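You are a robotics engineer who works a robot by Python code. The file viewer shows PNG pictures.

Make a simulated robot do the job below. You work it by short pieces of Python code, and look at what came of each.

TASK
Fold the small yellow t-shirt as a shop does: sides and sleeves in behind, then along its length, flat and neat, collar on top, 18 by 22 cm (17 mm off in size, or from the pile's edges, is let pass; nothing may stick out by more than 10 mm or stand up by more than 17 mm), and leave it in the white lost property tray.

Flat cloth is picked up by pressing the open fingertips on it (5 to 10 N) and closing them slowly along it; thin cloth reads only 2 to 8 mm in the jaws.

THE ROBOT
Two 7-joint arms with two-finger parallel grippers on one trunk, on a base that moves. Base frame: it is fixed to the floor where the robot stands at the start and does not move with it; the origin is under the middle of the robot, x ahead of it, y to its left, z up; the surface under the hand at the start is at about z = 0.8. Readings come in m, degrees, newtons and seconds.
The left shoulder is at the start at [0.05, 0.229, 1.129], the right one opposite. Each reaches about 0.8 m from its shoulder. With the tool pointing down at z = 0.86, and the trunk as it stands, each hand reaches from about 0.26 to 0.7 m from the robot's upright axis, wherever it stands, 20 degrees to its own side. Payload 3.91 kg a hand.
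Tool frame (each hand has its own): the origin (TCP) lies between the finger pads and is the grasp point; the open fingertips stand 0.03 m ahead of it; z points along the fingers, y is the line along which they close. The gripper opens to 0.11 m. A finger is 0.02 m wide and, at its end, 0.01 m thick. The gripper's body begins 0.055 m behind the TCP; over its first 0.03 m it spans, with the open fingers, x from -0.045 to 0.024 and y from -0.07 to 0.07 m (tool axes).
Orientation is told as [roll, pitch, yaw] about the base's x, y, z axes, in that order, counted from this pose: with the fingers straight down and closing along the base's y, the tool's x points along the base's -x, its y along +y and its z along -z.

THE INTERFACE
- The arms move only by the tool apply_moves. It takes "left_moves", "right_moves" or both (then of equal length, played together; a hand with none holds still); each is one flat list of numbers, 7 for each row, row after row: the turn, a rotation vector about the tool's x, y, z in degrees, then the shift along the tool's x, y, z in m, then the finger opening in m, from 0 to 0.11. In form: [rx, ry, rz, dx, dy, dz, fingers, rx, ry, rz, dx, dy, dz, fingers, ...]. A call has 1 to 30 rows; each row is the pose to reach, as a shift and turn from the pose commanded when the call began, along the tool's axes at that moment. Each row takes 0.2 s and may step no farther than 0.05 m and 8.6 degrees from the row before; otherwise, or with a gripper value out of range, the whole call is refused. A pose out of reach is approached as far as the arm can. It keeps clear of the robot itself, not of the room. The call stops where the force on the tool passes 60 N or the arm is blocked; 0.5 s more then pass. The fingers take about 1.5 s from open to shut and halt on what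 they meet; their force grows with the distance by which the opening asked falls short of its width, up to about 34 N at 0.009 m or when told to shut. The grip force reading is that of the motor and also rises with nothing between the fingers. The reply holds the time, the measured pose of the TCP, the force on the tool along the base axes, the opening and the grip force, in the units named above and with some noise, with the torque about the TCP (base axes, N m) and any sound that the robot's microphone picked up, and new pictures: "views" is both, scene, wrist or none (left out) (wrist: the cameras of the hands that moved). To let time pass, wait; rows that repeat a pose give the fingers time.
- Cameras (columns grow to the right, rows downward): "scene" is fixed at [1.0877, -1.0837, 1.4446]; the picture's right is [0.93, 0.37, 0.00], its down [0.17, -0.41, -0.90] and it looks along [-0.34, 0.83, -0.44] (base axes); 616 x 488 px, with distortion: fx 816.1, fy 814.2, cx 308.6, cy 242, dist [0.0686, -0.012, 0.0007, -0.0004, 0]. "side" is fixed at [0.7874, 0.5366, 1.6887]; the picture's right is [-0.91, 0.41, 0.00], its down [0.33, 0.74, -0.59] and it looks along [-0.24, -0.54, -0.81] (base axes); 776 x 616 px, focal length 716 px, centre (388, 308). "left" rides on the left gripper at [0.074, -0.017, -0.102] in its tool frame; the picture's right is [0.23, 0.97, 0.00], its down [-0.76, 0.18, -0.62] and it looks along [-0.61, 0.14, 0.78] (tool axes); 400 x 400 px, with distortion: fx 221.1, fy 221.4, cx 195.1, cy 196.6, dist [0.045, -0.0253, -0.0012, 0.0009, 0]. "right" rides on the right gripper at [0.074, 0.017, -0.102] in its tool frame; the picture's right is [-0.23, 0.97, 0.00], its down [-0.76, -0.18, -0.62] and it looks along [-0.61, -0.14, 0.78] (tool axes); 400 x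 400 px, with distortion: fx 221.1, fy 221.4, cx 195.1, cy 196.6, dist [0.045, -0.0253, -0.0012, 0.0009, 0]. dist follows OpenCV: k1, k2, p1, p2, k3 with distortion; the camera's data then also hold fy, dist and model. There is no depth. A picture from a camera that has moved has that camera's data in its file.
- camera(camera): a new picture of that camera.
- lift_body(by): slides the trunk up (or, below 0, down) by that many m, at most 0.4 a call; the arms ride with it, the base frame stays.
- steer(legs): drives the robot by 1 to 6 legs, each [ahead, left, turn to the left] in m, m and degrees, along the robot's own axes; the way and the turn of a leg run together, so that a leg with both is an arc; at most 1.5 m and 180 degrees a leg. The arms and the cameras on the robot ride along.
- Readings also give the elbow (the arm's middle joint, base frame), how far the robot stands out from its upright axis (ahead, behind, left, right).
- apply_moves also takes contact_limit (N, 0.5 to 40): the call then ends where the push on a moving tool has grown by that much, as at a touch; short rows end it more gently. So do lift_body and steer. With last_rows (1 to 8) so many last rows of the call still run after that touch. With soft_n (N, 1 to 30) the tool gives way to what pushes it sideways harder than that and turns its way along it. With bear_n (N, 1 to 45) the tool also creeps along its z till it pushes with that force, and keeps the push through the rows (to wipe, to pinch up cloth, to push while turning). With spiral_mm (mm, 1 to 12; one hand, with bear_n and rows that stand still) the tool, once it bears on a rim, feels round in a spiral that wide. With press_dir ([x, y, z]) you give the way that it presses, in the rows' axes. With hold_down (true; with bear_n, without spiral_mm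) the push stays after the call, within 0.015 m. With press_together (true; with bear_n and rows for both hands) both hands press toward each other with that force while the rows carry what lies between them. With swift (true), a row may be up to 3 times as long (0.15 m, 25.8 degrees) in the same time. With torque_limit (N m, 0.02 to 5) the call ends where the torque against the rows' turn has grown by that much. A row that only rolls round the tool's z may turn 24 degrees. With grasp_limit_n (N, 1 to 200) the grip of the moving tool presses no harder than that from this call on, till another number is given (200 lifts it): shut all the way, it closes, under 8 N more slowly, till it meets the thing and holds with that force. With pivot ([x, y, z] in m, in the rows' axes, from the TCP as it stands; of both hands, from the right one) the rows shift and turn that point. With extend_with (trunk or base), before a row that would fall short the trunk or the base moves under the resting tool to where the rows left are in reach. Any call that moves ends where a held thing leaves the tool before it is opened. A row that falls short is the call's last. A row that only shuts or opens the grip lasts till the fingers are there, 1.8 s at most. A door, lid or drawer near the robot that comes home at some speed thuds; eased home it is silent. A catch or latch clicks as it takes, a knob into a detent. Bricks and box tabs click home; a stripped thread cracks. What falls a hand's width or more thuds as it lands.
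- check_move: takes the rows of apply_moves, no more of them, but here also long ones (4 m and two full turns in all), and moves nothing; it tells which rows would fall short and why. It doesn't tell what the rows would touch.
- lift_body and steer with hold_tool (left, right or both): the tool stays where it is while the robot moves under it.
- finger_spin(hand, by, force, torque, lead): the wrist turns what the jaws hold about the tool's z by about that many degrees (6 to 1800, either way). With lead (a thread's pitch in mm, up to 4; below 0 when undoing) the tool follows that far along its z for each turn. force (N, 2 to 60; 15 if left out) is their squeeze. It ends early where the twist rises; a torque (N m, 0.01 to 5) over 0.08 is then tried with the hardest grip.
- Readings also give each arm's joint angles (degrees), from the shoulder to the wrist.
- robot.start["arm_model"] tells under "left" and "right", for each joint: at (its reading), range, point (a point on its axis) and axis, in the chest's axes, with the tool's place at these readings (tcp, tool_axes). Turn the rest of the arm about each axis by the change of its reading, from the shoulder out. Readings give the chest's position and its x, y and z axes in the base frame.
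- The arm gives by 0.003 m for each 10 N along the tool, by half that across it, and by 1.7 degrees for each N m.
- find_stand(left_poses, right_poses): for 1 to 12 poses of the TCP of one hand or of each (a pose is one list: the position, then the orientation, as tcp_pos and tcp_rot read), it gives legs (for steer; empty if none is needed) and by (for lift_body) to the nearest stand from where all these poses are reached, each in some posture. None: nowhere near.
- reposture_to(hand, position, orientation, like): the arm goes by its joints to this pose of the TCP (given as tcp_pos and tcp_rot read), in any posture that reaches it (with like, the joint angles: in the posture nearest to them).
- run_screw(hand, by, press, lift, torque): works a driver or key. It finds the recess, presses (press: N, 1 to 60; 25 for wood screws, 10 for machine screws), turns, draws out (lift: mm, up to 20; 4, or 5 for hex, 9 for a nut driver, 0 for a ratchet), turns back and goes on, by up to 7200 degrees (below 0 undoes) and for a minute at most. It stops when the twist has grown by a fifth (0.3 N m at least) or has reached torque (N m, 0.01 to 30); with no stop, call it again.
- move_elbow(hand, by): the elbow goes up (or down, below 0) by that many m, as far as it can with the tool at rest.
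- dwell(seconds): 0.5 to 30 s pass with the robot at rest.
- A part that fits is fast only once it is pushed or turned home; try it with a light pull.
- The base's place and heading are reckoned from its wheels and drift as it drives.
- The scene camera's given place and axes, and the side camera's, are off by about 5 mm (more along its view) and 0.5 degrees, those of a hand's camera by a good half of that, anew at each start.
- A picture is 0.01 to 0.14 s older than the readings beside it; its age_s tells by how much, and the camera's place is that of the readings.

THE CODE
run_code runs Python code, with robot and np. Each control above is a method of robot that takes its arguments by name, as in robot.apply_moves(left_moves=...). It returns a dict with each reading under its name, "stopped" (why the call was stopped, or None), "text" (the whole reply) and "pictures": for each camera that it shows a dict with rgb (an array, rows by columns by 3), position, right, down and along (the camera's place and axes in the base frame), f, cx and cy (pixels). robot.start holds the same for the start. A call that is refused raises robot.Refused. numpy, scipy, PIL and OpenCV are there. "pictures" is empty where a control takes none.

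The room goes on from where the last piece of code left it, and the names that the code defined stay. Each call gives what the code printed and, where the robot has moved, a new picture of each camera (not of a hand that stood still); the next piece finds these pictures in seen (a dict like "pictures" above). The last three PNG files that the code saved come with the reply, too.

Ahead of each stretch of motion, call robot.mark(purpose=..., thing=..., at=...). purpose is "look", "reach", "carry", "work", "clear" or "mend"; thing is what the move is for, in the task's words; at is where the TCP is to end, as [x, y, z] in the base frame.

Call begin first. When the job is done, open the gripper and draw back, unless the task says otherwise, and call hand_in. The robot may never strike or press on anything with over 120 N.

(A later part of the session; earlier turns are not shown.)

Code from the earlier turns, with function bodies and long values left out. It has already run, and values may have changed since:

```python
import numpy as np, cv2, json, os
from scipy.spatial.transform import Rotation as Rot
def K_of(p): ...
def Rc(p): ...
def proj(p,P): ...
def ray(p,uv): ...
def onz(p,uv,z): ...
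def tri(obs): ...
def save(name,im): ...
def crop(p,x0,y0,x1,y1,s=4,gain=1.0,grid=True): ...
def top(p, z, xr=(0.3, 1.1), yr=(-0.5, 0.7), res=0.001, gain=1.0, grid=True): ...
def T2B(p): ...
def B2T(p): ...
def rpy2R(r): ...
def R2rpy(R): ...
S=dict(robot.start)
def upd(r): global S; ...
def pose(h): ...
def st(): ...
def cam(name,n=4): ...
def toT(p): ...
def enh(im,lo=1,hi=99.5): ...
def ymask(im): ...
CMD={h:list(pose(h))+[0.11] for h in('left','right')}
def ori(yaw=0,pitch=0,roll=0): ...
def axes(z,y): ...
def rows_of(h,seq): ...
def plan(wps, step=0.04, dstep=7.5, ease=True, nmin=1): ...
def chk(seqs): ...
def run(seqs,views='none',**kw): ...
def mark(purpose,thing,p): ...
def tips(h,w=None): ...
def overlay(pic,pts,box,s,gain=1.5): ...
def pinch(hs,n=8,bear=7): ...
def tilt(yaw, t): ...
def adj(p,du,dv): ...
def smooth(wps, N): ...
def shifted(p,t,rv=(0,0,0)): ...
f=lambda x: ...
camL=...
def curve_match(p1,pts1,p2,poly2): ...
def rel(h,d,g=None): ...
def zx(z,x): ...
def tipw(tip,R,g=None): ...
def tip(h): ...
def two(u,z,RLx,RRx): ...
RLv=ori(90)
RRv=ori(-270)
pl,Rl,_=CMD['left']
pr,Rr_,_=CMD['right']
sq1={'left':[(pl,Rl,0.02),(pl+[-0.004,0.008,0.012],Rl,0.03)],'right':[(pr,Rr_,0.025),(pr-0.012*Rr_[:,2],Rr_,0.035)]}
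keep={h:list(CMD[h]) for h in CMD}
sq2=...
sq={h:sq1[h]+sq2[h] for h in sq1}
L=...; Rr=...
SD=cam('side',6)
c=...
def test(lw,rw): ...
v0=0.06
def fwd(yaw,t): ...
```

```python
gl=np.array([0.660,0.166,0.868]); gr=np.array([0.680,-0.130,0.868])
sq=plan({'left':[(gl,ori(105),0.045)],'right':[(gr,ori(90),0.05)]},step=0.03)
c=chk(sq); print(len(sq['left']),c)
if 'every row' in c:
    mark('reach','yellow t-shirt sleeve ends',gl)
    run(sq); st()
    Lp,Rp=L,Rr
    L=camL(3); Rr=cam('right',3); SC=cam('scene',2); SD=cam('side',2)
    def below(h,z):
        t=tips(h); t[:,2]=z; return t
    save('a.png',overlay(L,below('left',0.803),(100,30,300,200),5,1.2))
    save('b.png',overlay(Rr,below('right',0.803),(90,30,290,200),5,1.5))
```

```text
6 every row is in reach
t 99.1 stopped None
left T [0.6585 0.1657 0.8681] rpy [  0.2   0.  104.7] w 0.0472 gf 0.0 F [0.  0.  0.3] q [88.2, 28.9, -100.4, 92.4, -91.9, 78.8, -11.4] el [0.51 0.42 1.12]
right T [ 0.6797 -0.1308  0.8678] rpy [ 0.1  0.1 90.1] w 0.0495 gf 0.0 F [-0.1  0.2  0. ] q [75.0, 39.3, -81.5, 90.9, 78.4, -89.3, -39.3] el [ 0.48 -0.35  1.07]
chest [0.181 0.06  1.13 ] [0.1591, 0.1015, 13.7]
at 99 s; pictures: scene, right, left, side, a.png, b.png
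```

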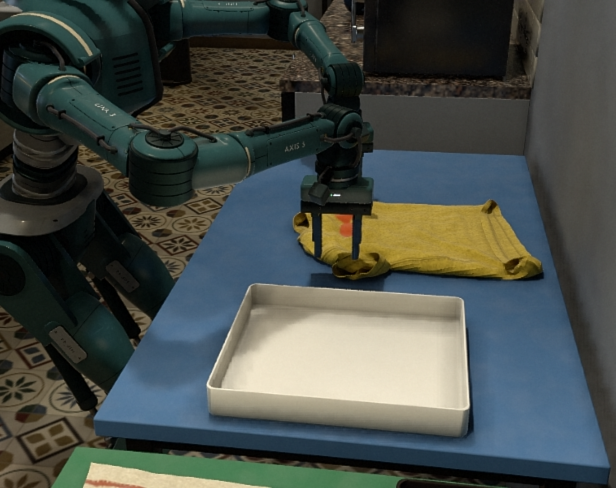

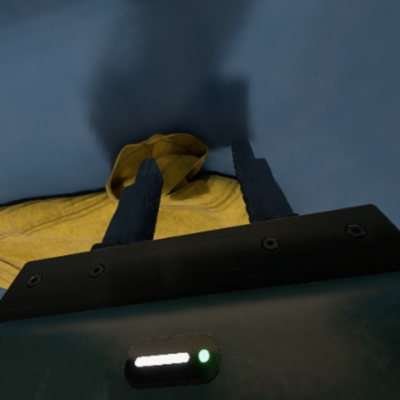

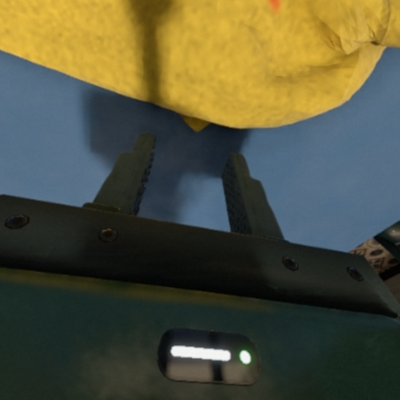

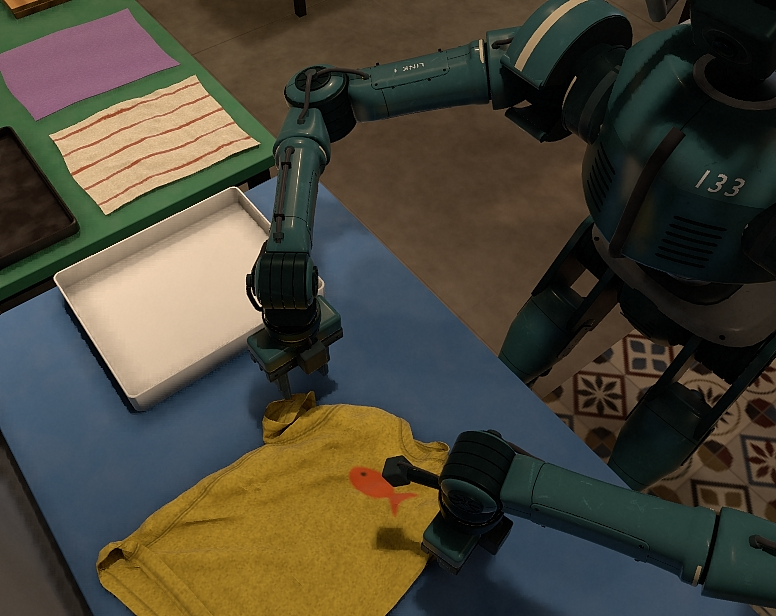

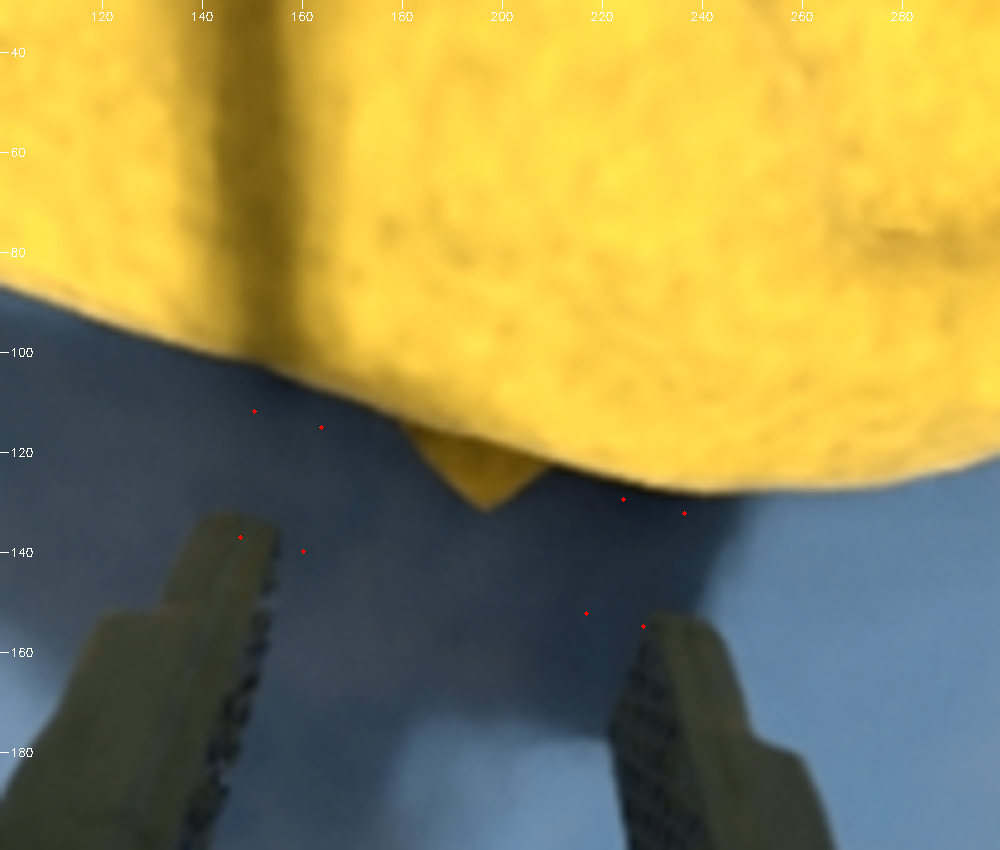

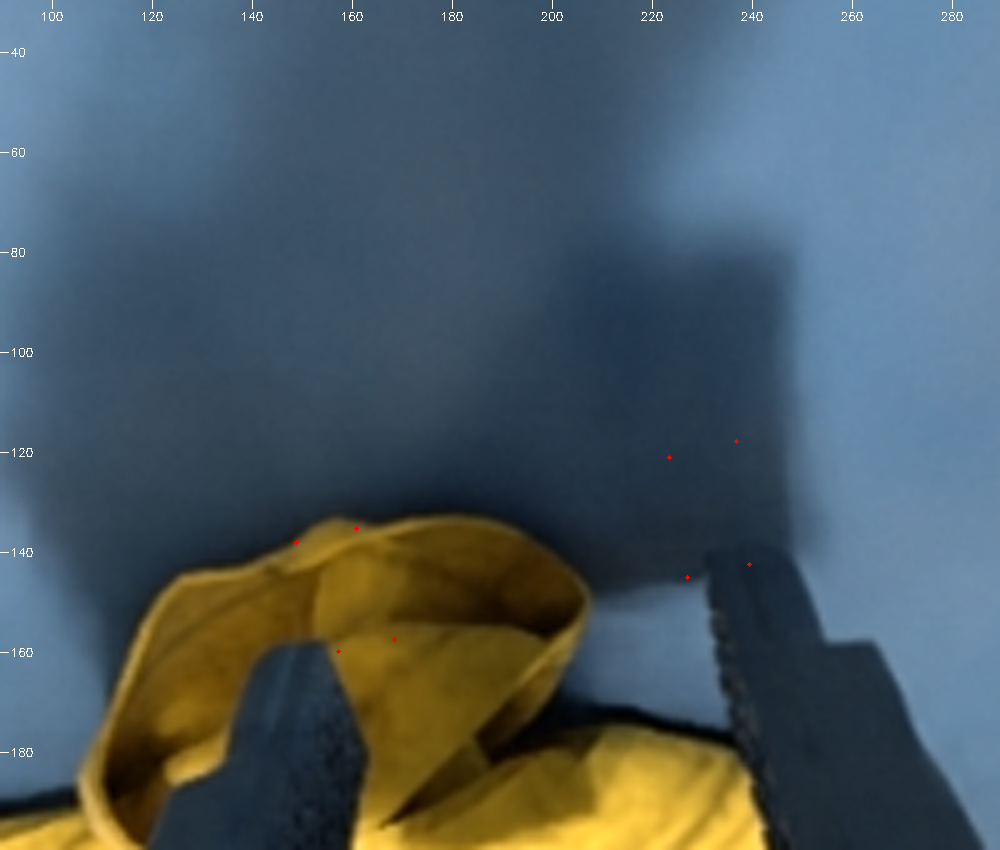

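```python
st()
pl,Rl=pose('left'); pr,Rr_=pose('right')
X,e=tri([(Lp,(142,72)),(L,(197,132))]); print('left tri tip',X.round(4),(Rl.T@(X-pl)).round(4),e)
for z in (0.80,0.81,0.82):
    print(z,[(Rl.T@(q-pl)).round(4)[:2] for q in onz(L,[(197,132),(181,114),(211,122),(160,105),(225,126)],z)])
X,e=tri([(Rp,(142,80)),(Rr,(207,150))]); print('right corner',X.round(4),(Rr_.T@(X-pr)).round(4),e)
X,e=tri([(Rp,(81,76)),(Rr,(125,145))]); print('right far',X.round(4),(Rr_.T@(X-pr)).round(4),e)
X,e=tri([(Rp,(118,68)),(Rr,(182,133))]); print('right mid',X.round(4),(Rr_.T@(X-pr)).round(4),e)
```

```text
t 99.1 stopped None
left T [0.6585 0.1657 0.8681] rpy [  0.2   0.  104.7] w 0.0472 gf 0.0 F [0.  0.  0.3] q [88.2, 28.9, -100.4, 92.4, -91.9, 78.8, -11.4] el [0.51 0.42 1.12]
right T [ 0.6797 -0.1308  0.8678] rpy [ 0.1  0.1 90.1] w 0.0495 gf 0.0 F [-0.1  0.2  0. ] q [75.0, 39.3, -81.5, 90.9, 78.4, -89.3, -39.3] el [ 0.48 -0.35  1.07]
chest [0.181 0.06  1.13 ] [0.1591, 0.1015, 13.7]
left tri tip [0.6578 0.1585 0.8123] [0.0068 0.0023 0.0558] [array([ 0. , -0.1]), array([-0.1,  0.1])]
0.8 [array([0.0019, 0.0037]), array([ 0.0127, -0.0114]), array([0.0122, 0.0123]), array([ 0.0155, -0.0277]), array([0.0116, 0.0239])]
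0.81 [array([0.0059, 0.0026]), array([ 0.0161, -0.0116]), array([0.0156, 0.0108]), array([ 0.0187, -0.0269]), array([0.0151, 0.0216])]
0.82 [array([0.0099, 0.0016]), array([ 0.0195, -0.0117]), array([0.019 , 0.0092]), array([ 0.0219, -0.0261]), array([0.0185, 0.0194])]
right corner [ 0.6709 -0.1252  0.8126] [-0.0057  0.0087  0.0552] [array([-0.1,  0.1]), array([ 0.1, -0.1])]
right far [ 0.7316 -0.1432  0.8137] [ 0.0124 -0.0519  0.0541] [array([ 0.7, -0.4]), array([-1. ,  0.6])]
right mid [ 0.6878 -0.1427  0.8164] [ 0.0118 -0.0081  0.0514] [array([ 1.4, -1.8]), array([-2.2,  2.4])]
at 99 s; pictures: none, as the robot has not moved
```

```python
a1=rel('left',[0.003,0.002,0.020],0.04); a2=rel('left',[0.006,0.002,0.031],0.04); a3=rel('left',[0.011,0.002,0.033],0.04)
b1=rel('right',[-0.002,0,0.016]); b2=rel('right',[-0.002,0,0.026]); b3=rel('right',[-0.002,0,0.030])
mark('reach','yellow t-shirt sleeve ends',a3[0])
run({'left':[a1,a2,a3],'right':[b1,b2,b3]}); st()
r=run({h:[tuple(CMD[h])]*2 for h in CMD},bear_n=6); st()
L=camL(2); Rr=cam('right',2)
save('a.png',np.hstack([crop(L,120,90,270,210,4,1.4),crop(Rr,120,100,270,220,4,1.7)]))
```

```text
t 100.1 stopped None
left T [0.6588 0.1543 0.8354] rpy [  0.2   0.  104.8] w 0.0402 gf 0.0 F [0.1 0.2 0.3] q [84.8, 26.2, -101.7, 89.6, -94.5, 76.0, -10.8] el [0.52 0.41 1.1 ]
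right T [ 0.6802 -0.1284  0.8381] rpy [ 0.1  0.2 90.2] w 0.0495 gf 0.0 F [-0.1  0.3  0. ] q [72.1, 38.3, -82.5, 89.1, 76.0, -86.3, -39.8] el [ 0.48 -0.35  1.05]
chest [0.181 0.06  1.13 ] [0.1591, 0.1015, 13.7]
t 100.9 stopped None
left T [0.6588 0.1542 0.8351] rpy [-2.000e-01  1.000e-01  1.048e+02] w 0.0398 gf 0.0 F [-2.2  1.9  8.6] q [84.7, 26.2, -101.8, 89.7, -94.9, 75.8, -10.6] el [0.52 0.41 1.1 ]
right T [ 0.6793 -0.1286  0.8334] rpy [ 0.   0.2 90.2] w 0.0495 gf 0.1 F [ 0.1 -0.1  0.4] q [71.6, 38.2, -82.7, 88.9, 75.6, -85.7, -39.9] el [ 0.47 -0.35  1.05]
chest [0.181 0.06  1.13 ] [0.1591, 0.1016, 13.7]
at 101 s; pictures: scene, right, left, side, a.png
```

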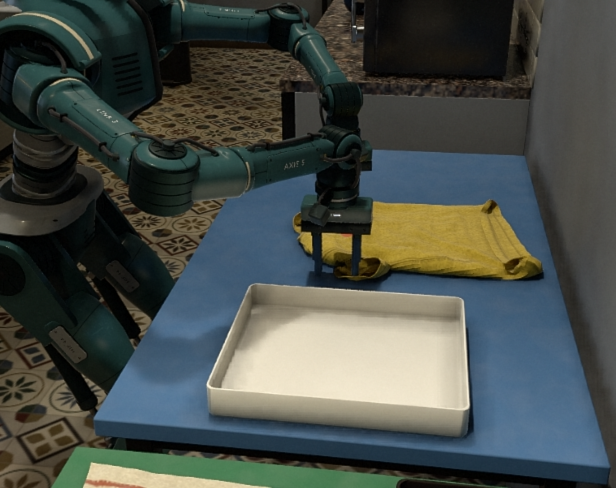

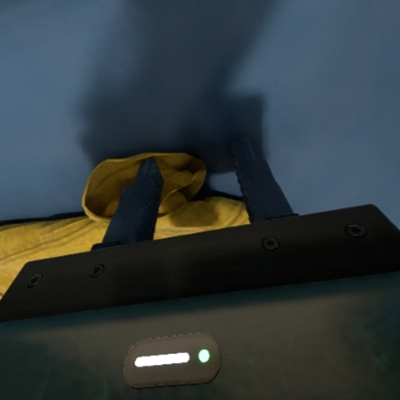

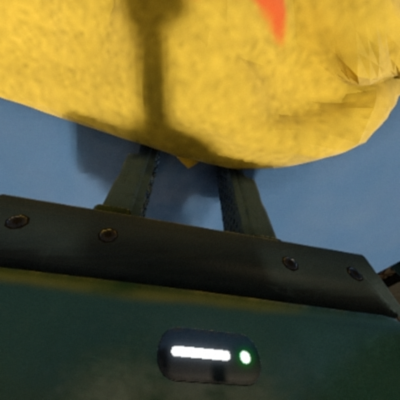

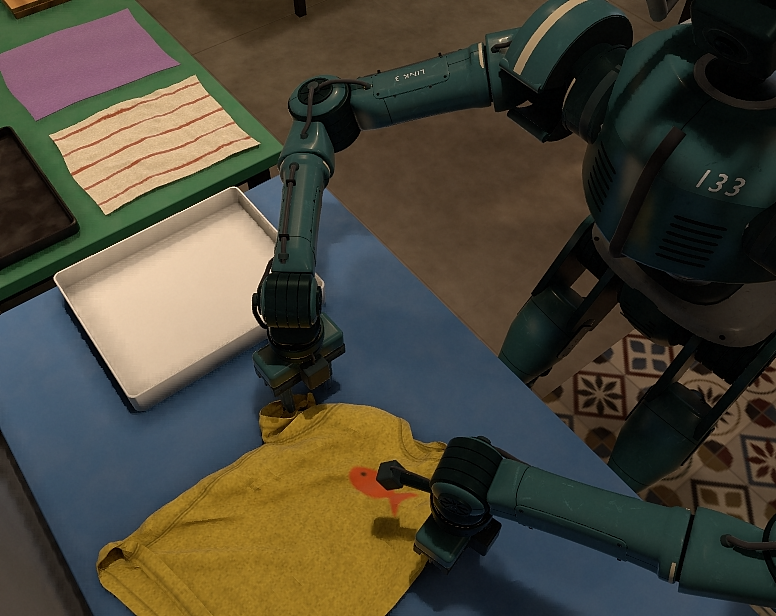

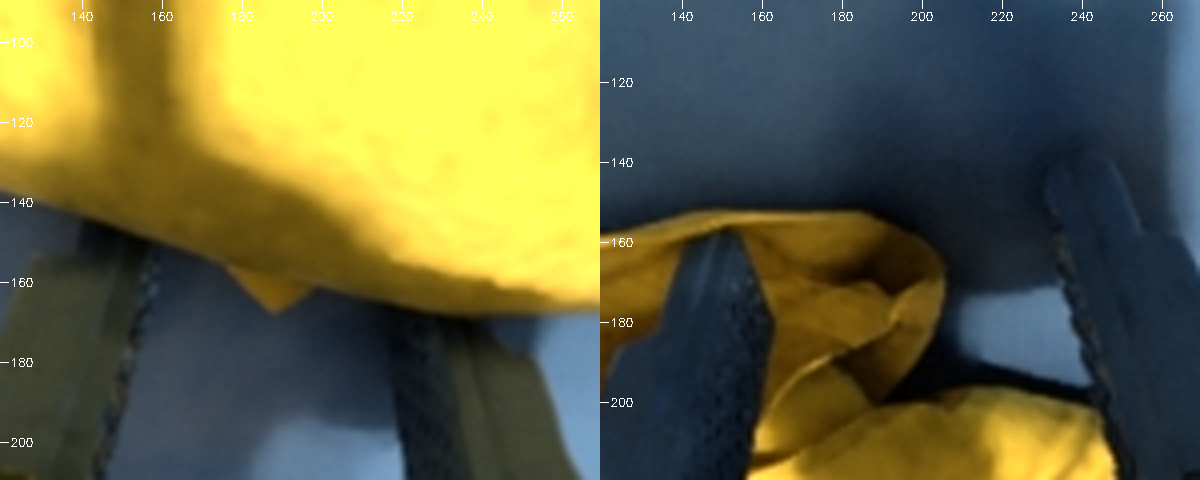

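```python
def press(hs,bear=6,n=3,tries=3):
    for i in range(tries):
        todo=[h for h in hs if B2T(S[h+'_force'])[2]<bear*0.55]
        if not todo: break
        run({h:[tuple(CMD[h])]*n for h in todo},bear_n=bear)
    print('press',{h:(pose(h)[0][2].round(4),B2T(S[h+'_force']).round(1)) for h in hs})
def close(shift,n=6,bear=6,hold=2):
    # shift: {hand: tool-y travel of the TCP while the jaws shut}
    seqs={}
    for h,sy in shift.items():
        p,R,g=CMD[h]
        seqs[h]=[(p+R@[0,sy*k/n,0],R,g*(1-k/n)) for k in range(1,n+1)]
        seqs[h]+=[seqs[h][-1]]*hold
    return run(seqs,bear_n=bear)
press(['right'])
t0=S['t']; close({'left':-0.003,'right':-0.004}); print(S['t']-t0); st()
L=camL(2); Rr=cam('right',2)
save('a.png',np.hstack([crop(L,120,90,270,210,4,1.4),crop(Rr,120,100,270,220,4,1.7)]))
```

```text
press {'right': (np.float64(0.8302), array([-0.3, -0.7,  5. ]))}
5.099999999999994
t 107.1 stopped None
left T [0.6633 0.1552 0.835 ] rpy [-1.000e-01  1.000e-01  1.051e+02] w 0.0027 gf 34.4 F [2.3 1.1 5.6] q [84.7, 26.0, -101.6, 88.6, -94.7, 75.9, -11.2] el [0.52 0.41 1.1 ]
right T [ 0.684  -0.1286  0.8301] rpy [-0.4 -0.3 89.9] w 0.0027 gf 24.4 F [-0.3 -0.1  5.9] q [71.1, 37.9, -82.3, 87.9, 75.2, -84.9, -40.3] el [ 0.47 -0.34  1.05]
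chest [0.181 0.06  1.13 ] [0.1591, 0.1015, 13.7]
at 107 s; pictures: scene, right, left, side, a.png
```

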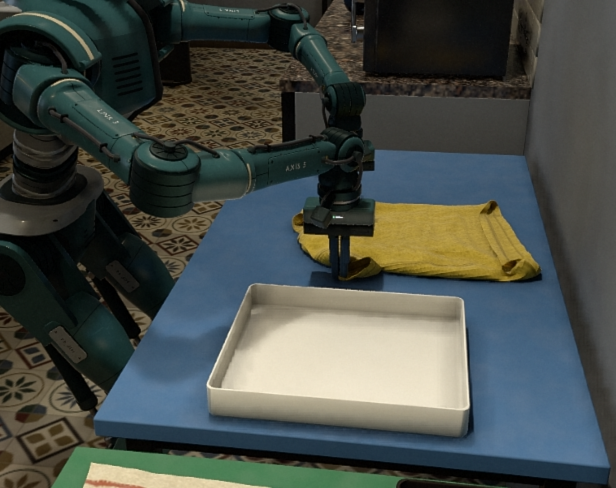

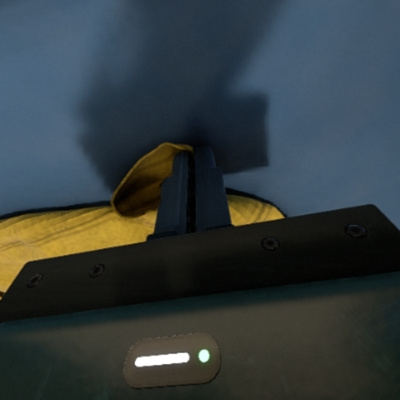

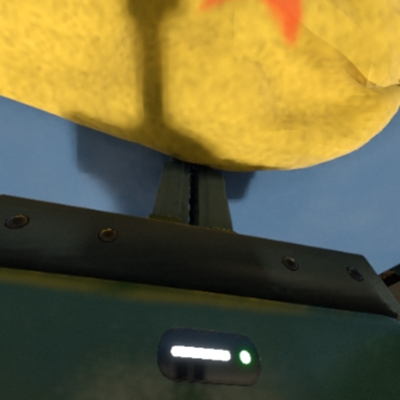

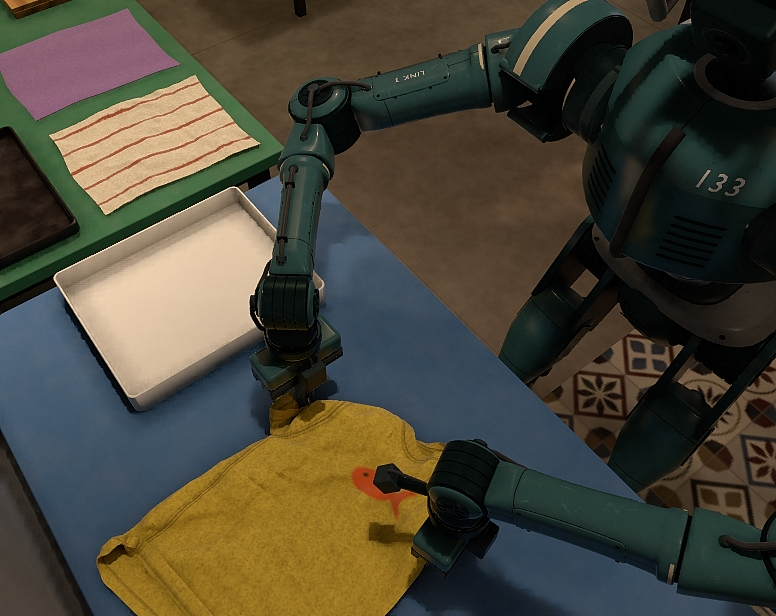

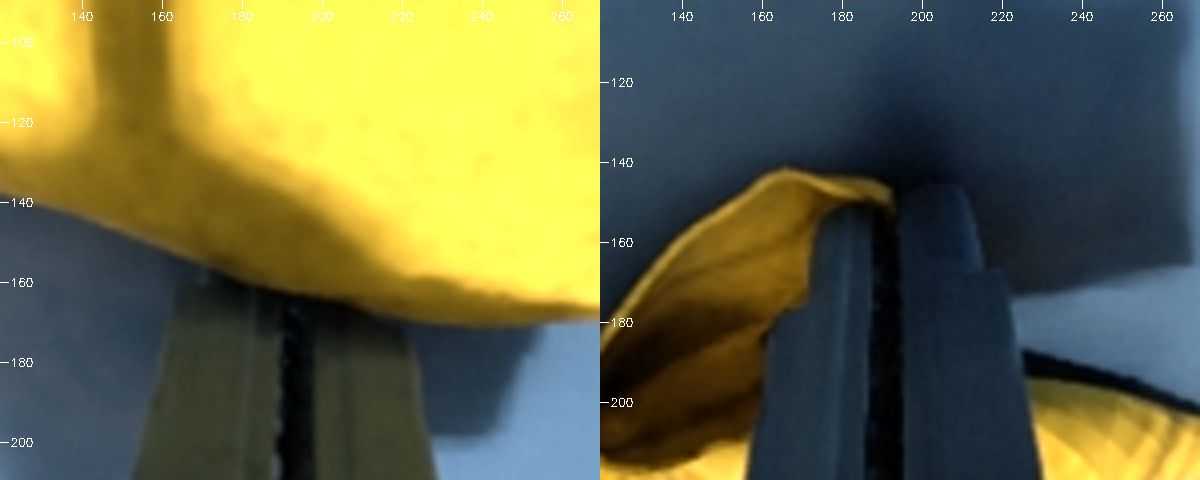

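```python
sq=smooth({'left':[tipw([0.665,0.19,0.83],ori(103),0),tipw([0.63,0.228,0.95],ori(100),0)],'right':[tipw([0.67,-0.14,0.83],ori(90),0),tipw([0.56,-0.155,0.95],ori(100),0)]},11)
c=chk(sq); print(c)
if 'every row' in c:
    mark('work','yellow t-shirt sleeves',sq['left'][-1][0])
    run(sq); st()
    SD=cam('side',2); SC=cam('scene',2); L=camL(1); Rr=cam('right',1)
    save('a.png',crop(SD,200,280,560,616,2.8,1.7))
    save('b.png',crop(SC,250,100,510,300,4,1.7))
```

```text
every row is in reach
t 109.8 stopped None
left T [0.6301 0.2279 0.9718] rpy [ 0.6 -0.2 99.7] w 0.0027 gf 34.0 F [ 0.  -0.3 -0.3] q [98.9, 42.1, -95.5, 104.1, -83.0, 89.3, -18.7] el [0.47 0.48 1.17]
right T [ 0.5609 -0.155   0.9725] rpy [4.000e-01 1.000e-01 1.002e+02] w 0.0027 gf 24.5 F [ 0.3  0.3 -0.3] q [82.6, 55.7, -74.7, 121.5, 91.5, -100.3, -34.8] el [ 0.42 -0.41  1.11]
chest [0.181 0.06  1.129] [0.1591, 0.1015, 13.7]
at 110 s; pictures: scene, right, left, side, a.png, b.png
```

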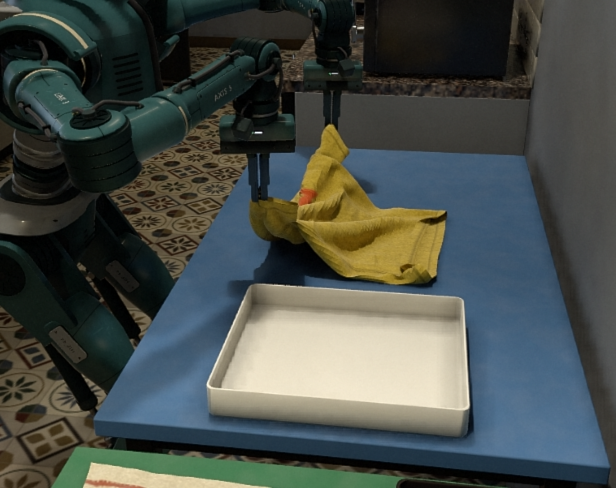

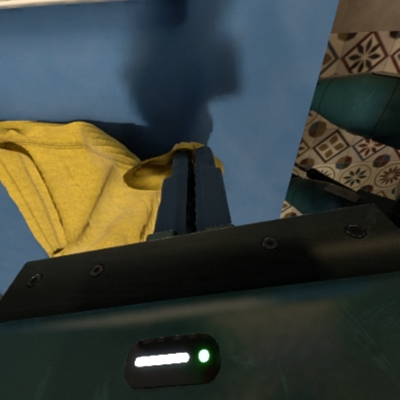

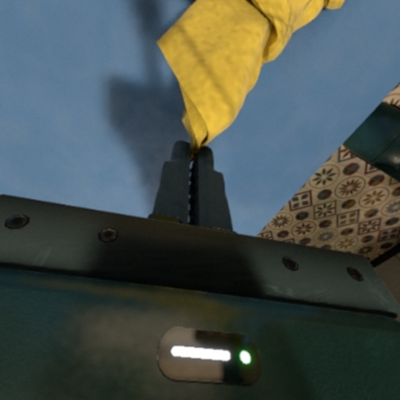

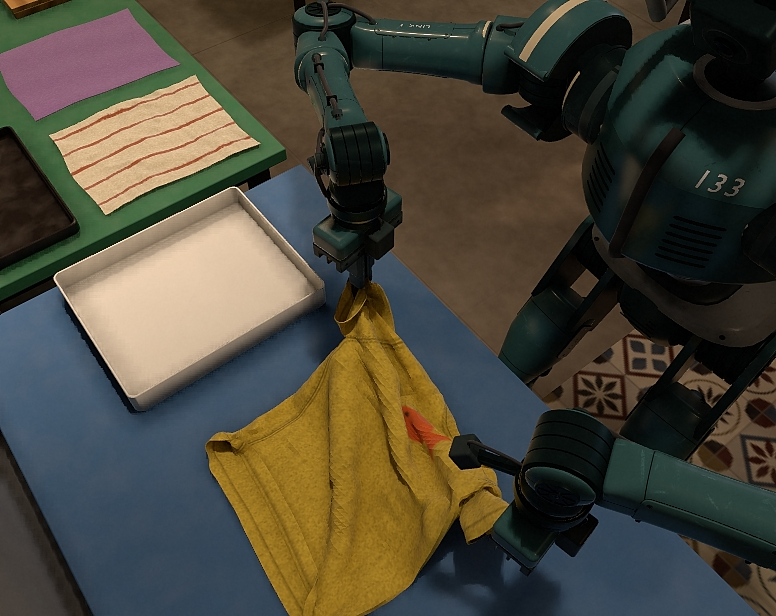

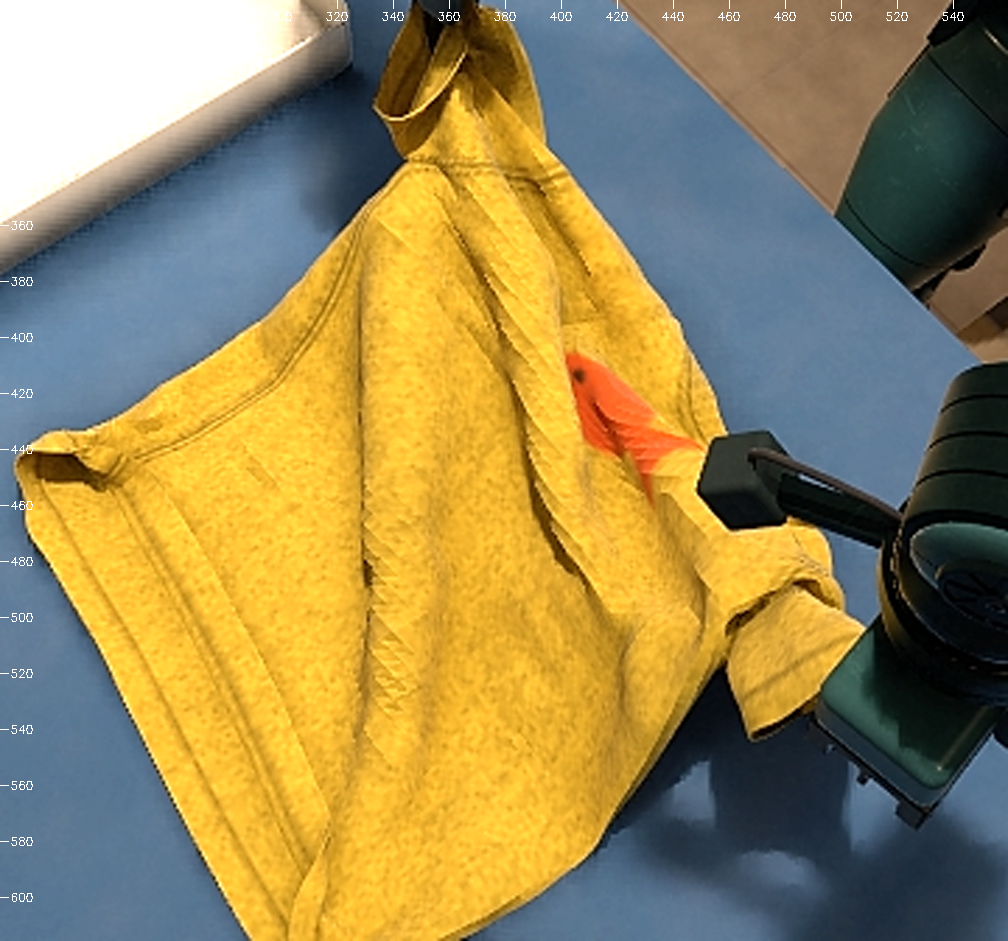

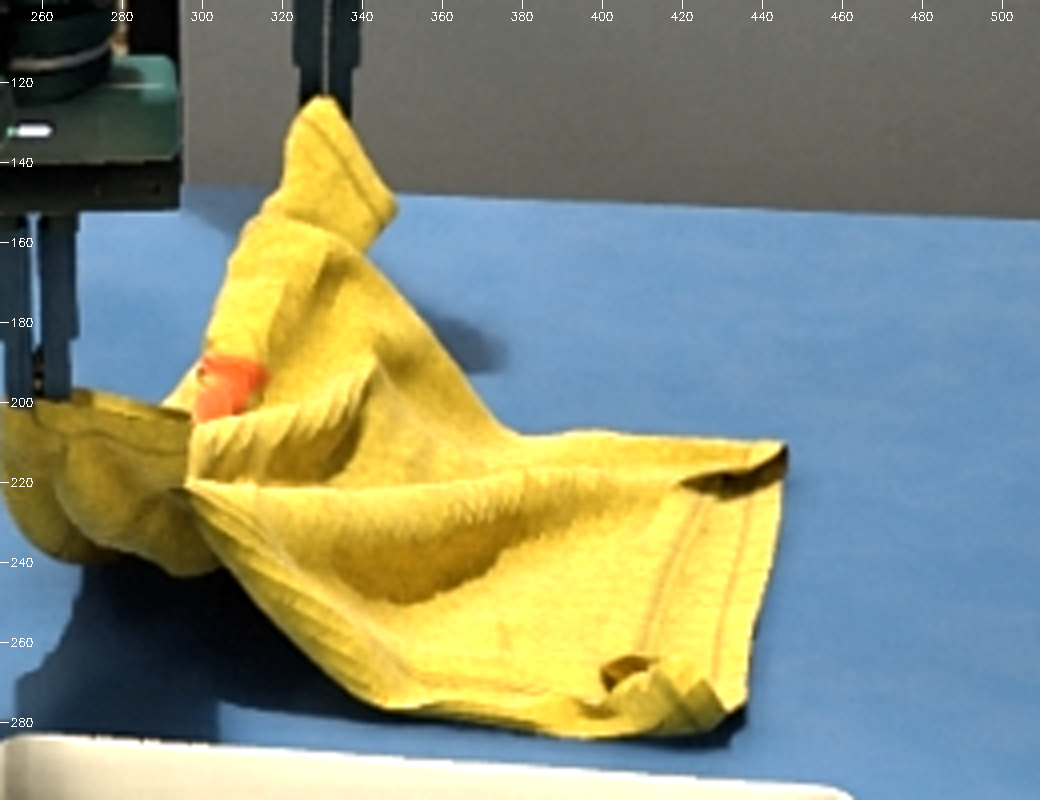

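```python
def inw(h,t,f=0):
    # closing along u; fingers swung t degrees toward the middle, f degrees forward
    s=1 if h=='left' else -1
    return Rot.from_euler('y',-f,degrees=True).as_matrix()@Rot.from_euler('x',-s*t,degrees=True).as_matrix()@ori(90)
print(inw('left',55).round(2),inw('right',55).round(2))
vc=0.04; hw=0.213
sq=smooth({'left':[tipw([0.55,vc+0.205,1.08],inw('left',25,10),0),tipw([0.46,vc+hw,1.215],inw('left',58,15),0)],
           'right':[tipw([0.52,vc-0.205,1.08],inw('right',25,10),0),tipw([0.46,vc-hw,1.215],inw('right',58,15),0)]},16)
c=chk(sq); print(c)
```

```text
[[-0.   -1.    0.  ]
 [-0.57  0.   -0.82]
 [ 0.82 -0.   -0.57]] [[-0.   -1.    0.  ]
 [-0.57  0.    0.82]
 [-0.82  0.   -0.57]]
every row is in reach
at 110 s; pictures: scene, side
```

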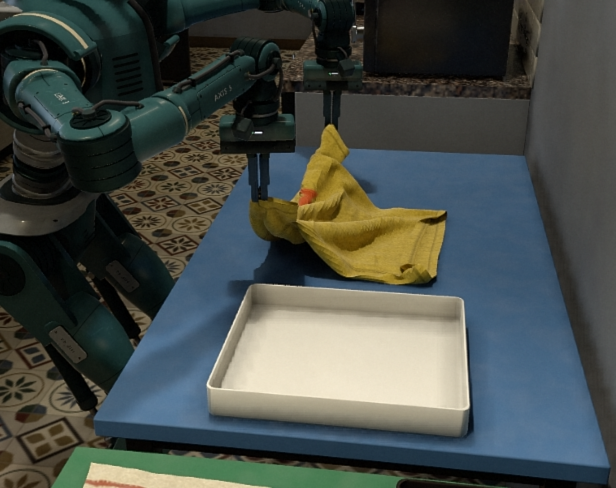

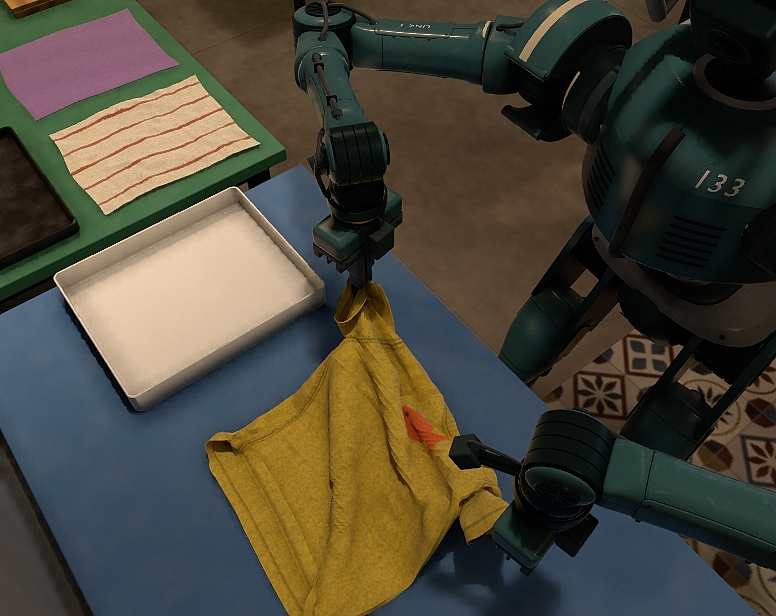

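```python
hw=0.208
sq=smooth({'left':[tipw([0.55,vc+0.202,1.08],inw('left',25,10),0),tipw([0.46,vc+hw,1.215],inw('left',58,15),0)],
           'right':[tipw([0.52,vc-0.202,1.08],inw('right',25,10),0),tipw([0.46,vc-hw,1.215],inw('right',58,15),0)]},16)
mark('work','yellow t-shirt',sq['left'][-1][0])
run(sq); st()
SD=cam('side',1); SC=cam('scene',1)
save('a.png',crop(SD,380,60,776,500,2.3,1.9))
save('b.png',crop(SC,130,0,330,290,3.4,2.0))
```

```text
t 114.0 stopped None
left T [0.4588 0.2698 1.2255] rpy [-26.1  55.2  67.6] w 0.0027 gf 33.2 F [-0.3 -0.9 -0.4] q [105.9, 87.8, -61.8, 125.5, -29.6, 72.5, -46.3] el [0.26 0.6  1.15]
right T [ 0.4595 -0.1879  1.2263] rpy [-25.7 -54.9 112. ] w 0.0027 gf 24.2 F [-0.   0.3 -0.3] q [87.4, 92.0, -44.6, 121.1, 153.1, -78.5, -52.3] el [ 0.23 -0.48  1.14]
chest [0.181 0.06  1.129] [0.1591, 0.1015, 13.7]
at 115 s; pictures: scene, right, left, side, a.png, b.png
```

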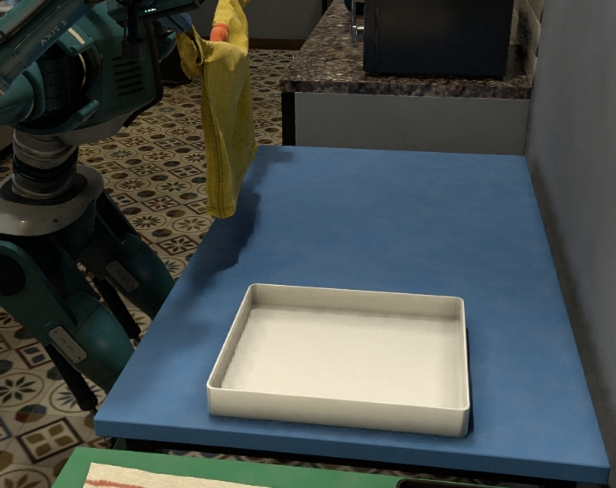

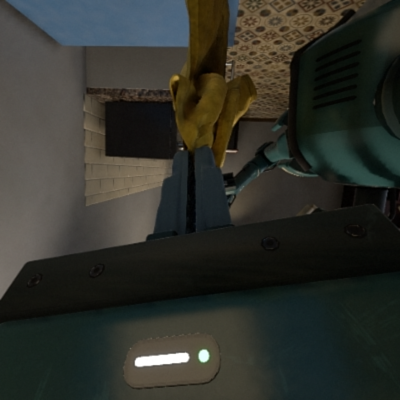

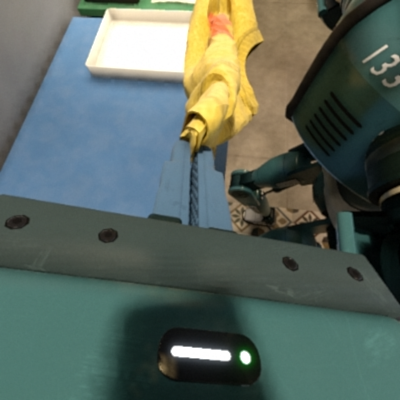

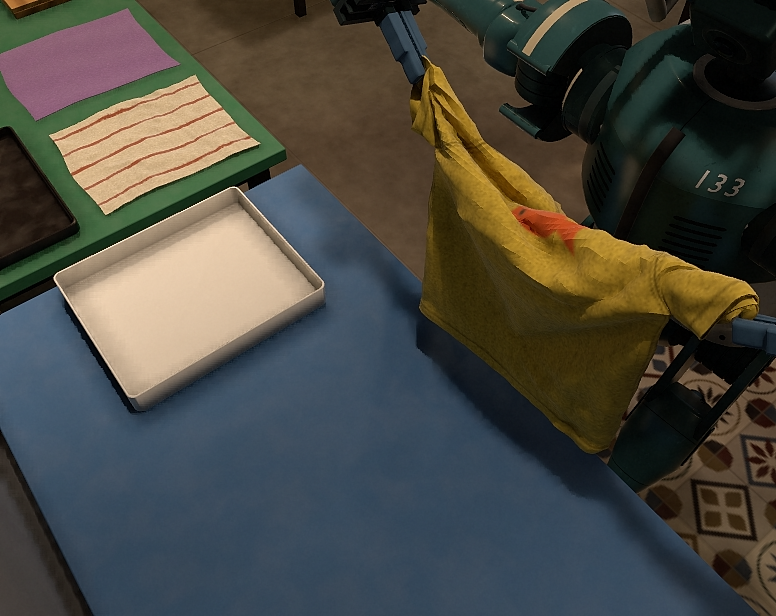

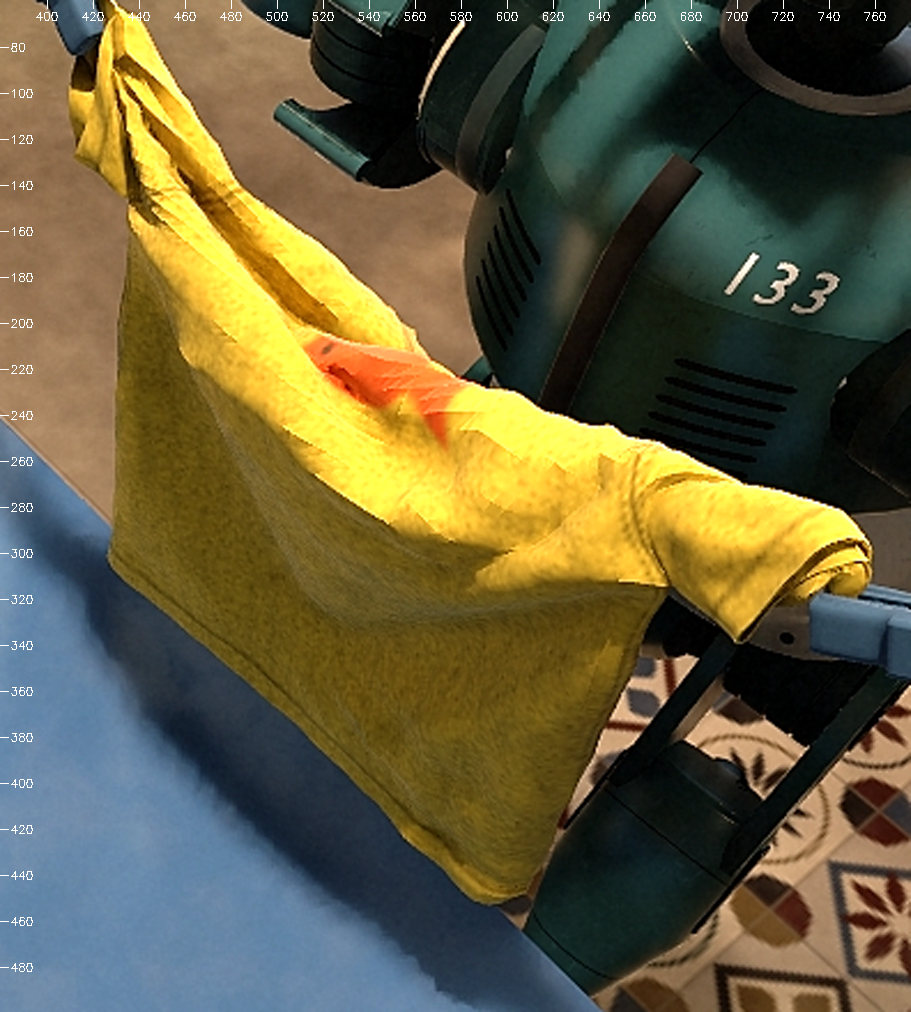

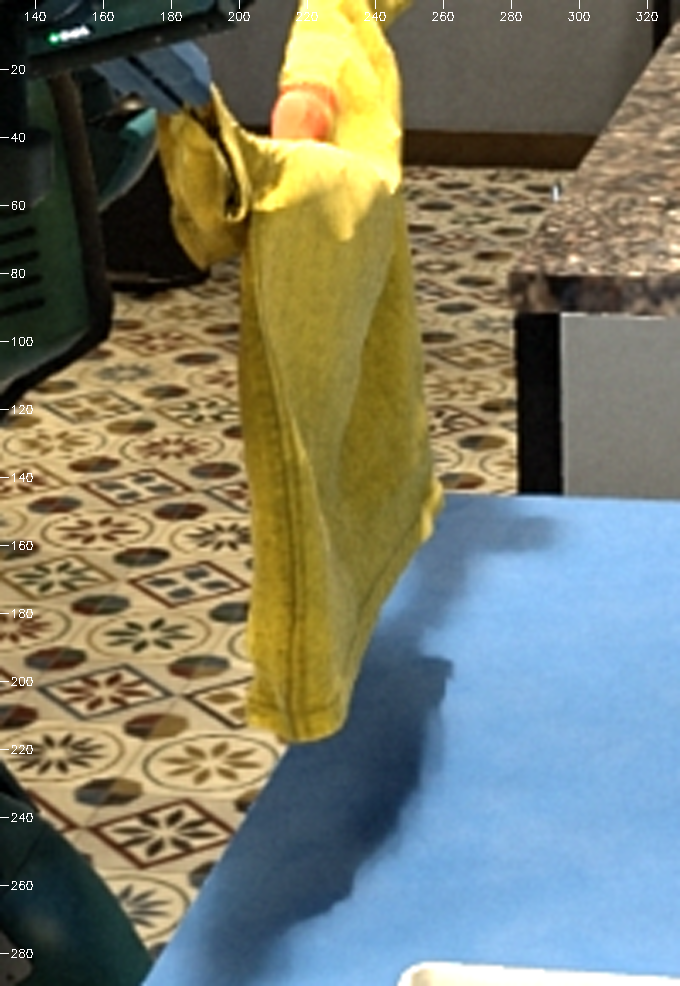

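```python
SD=cam('side',2); SC=cam('scene',2); L=camL(2); Rr=cam('right',2)
SCc=adj(SC,-5,2)
print('hem R',tri([(SCc,(222,218)),(SD,(421,312))]))
print('hem L',tri([(SCc,(259,146)),(SD,(592,452))]))
print('underarm L',tri([(SCc,(244,5)),(SD,(668,314))]))
print('fish eye',tri([(SCc,(217,40)),(SD,(521,211))]))
save('a.png',np.hstack([crop(L,140,0,290,180,4.5,1.0),crop(Rr,140,0,290,180,4.5,2.0)]))
```

```text
hem R (array([ 0.49143552, -0.10361583,  0.88110742]), [array([3. , 1.5]), array([ 2.8, -2.9])])
hem L (array([0.48713607, 0.19444965, 0.90931312]), [array([-2.3, -1.3]), array([-3.1,  3.2])])
underarm L (array([0.47138102, 0.19231345, 1.17682007]), [array([ 0., -0.]), array([0., 0.])])
fish eye (array([0.46547062, 0.00696646, 1.15230032]), [array([0.6, 0.5]), array([ 0.7, -0.9])])
at 116 s; pictures: a.png
```

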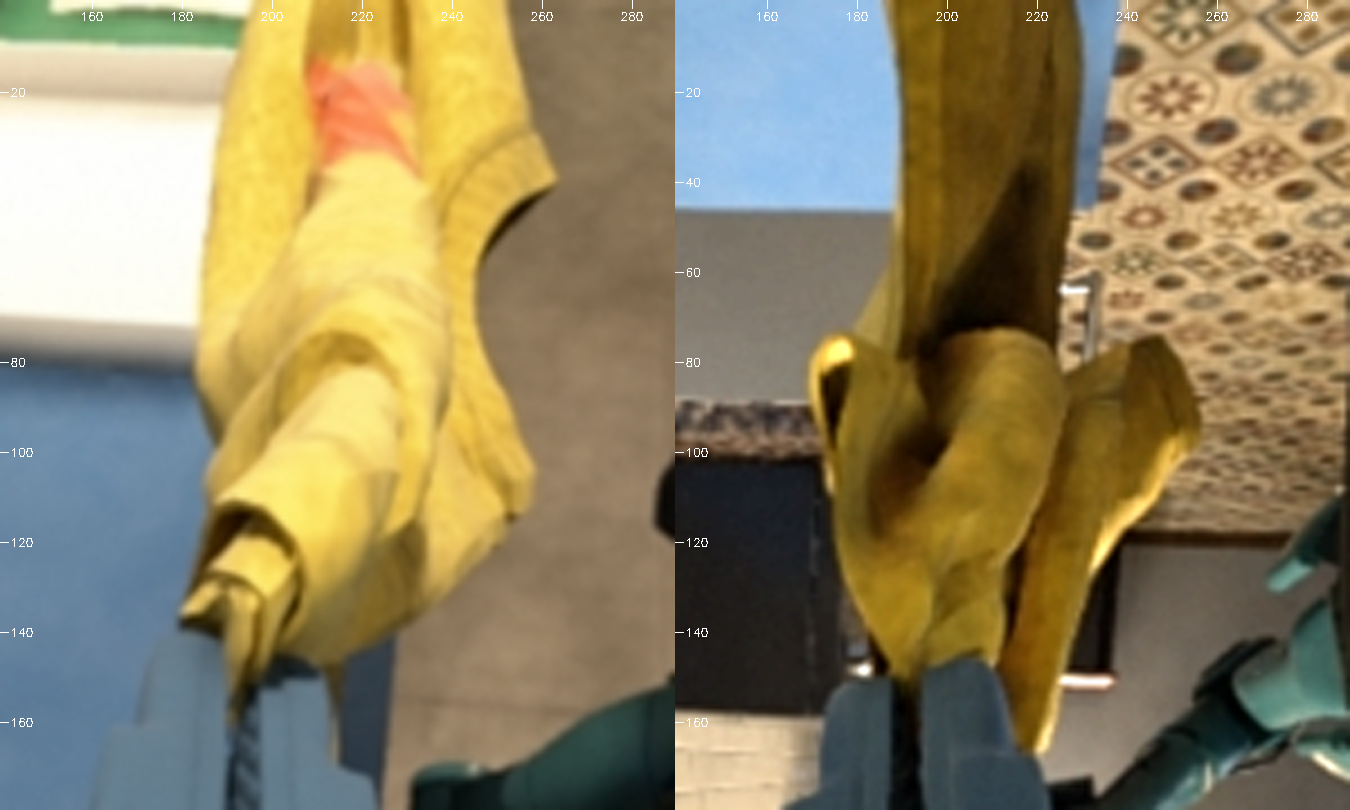

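```python
p,R,g=CMD['left']
angs=[-15,-38,-61,-84,-107,-130,-153,-170,-180]
sq={'left':[(p,R@Rot.from_euler('z',a,degrees=True).as_matrix(),0) for a in angs]}
c=chk(sq); print(c)
if 'every row' in c:
    mark('work','yellow t-shirt left sleeve',p)
    run(sq); st()
    SD=cam('side',1); SC=cam('scene',1); L=camL(1)
    save('a.png',crop(SD,380,60,776,500,2.3,1.9))
    SCc=adj(SC,-5,2)
    save('b.png',np.hstack([crop(SC,130,0,330,290,2.8,2.0),crop(L,120,0,320,290,2.8,1.2)]))
```

```text
every row is in reach
t 118.0 stopped None
left T [0.4584 0.2697 1.2257] rpy [  26.2  -55.2 -112.4] w 0.0023 gf 33.0 F [-0.4 -0.9 -0.4] q [101.8, 87.7, -57.5, 125.6, -29.8, 72.5, 134.0] el [0.26 0.6  1.15]
right T [ 0.4595 -0.1877  1.226 ] rpy [-25.6 -54.9 111.9] w 0.0027 gf 24.6 F [-0.1  0.6 -0.3] q [87.3, 92.0, -44.6, 121.1, 153.0, -78.5, -52.3] el [ 0.23 -0.48  1.14]
chest [0.181 0.06  1.129] [0.1591, 0.1015, 13.7]
at 119 s; pictures: scene, left, side, a.png, b.png
```

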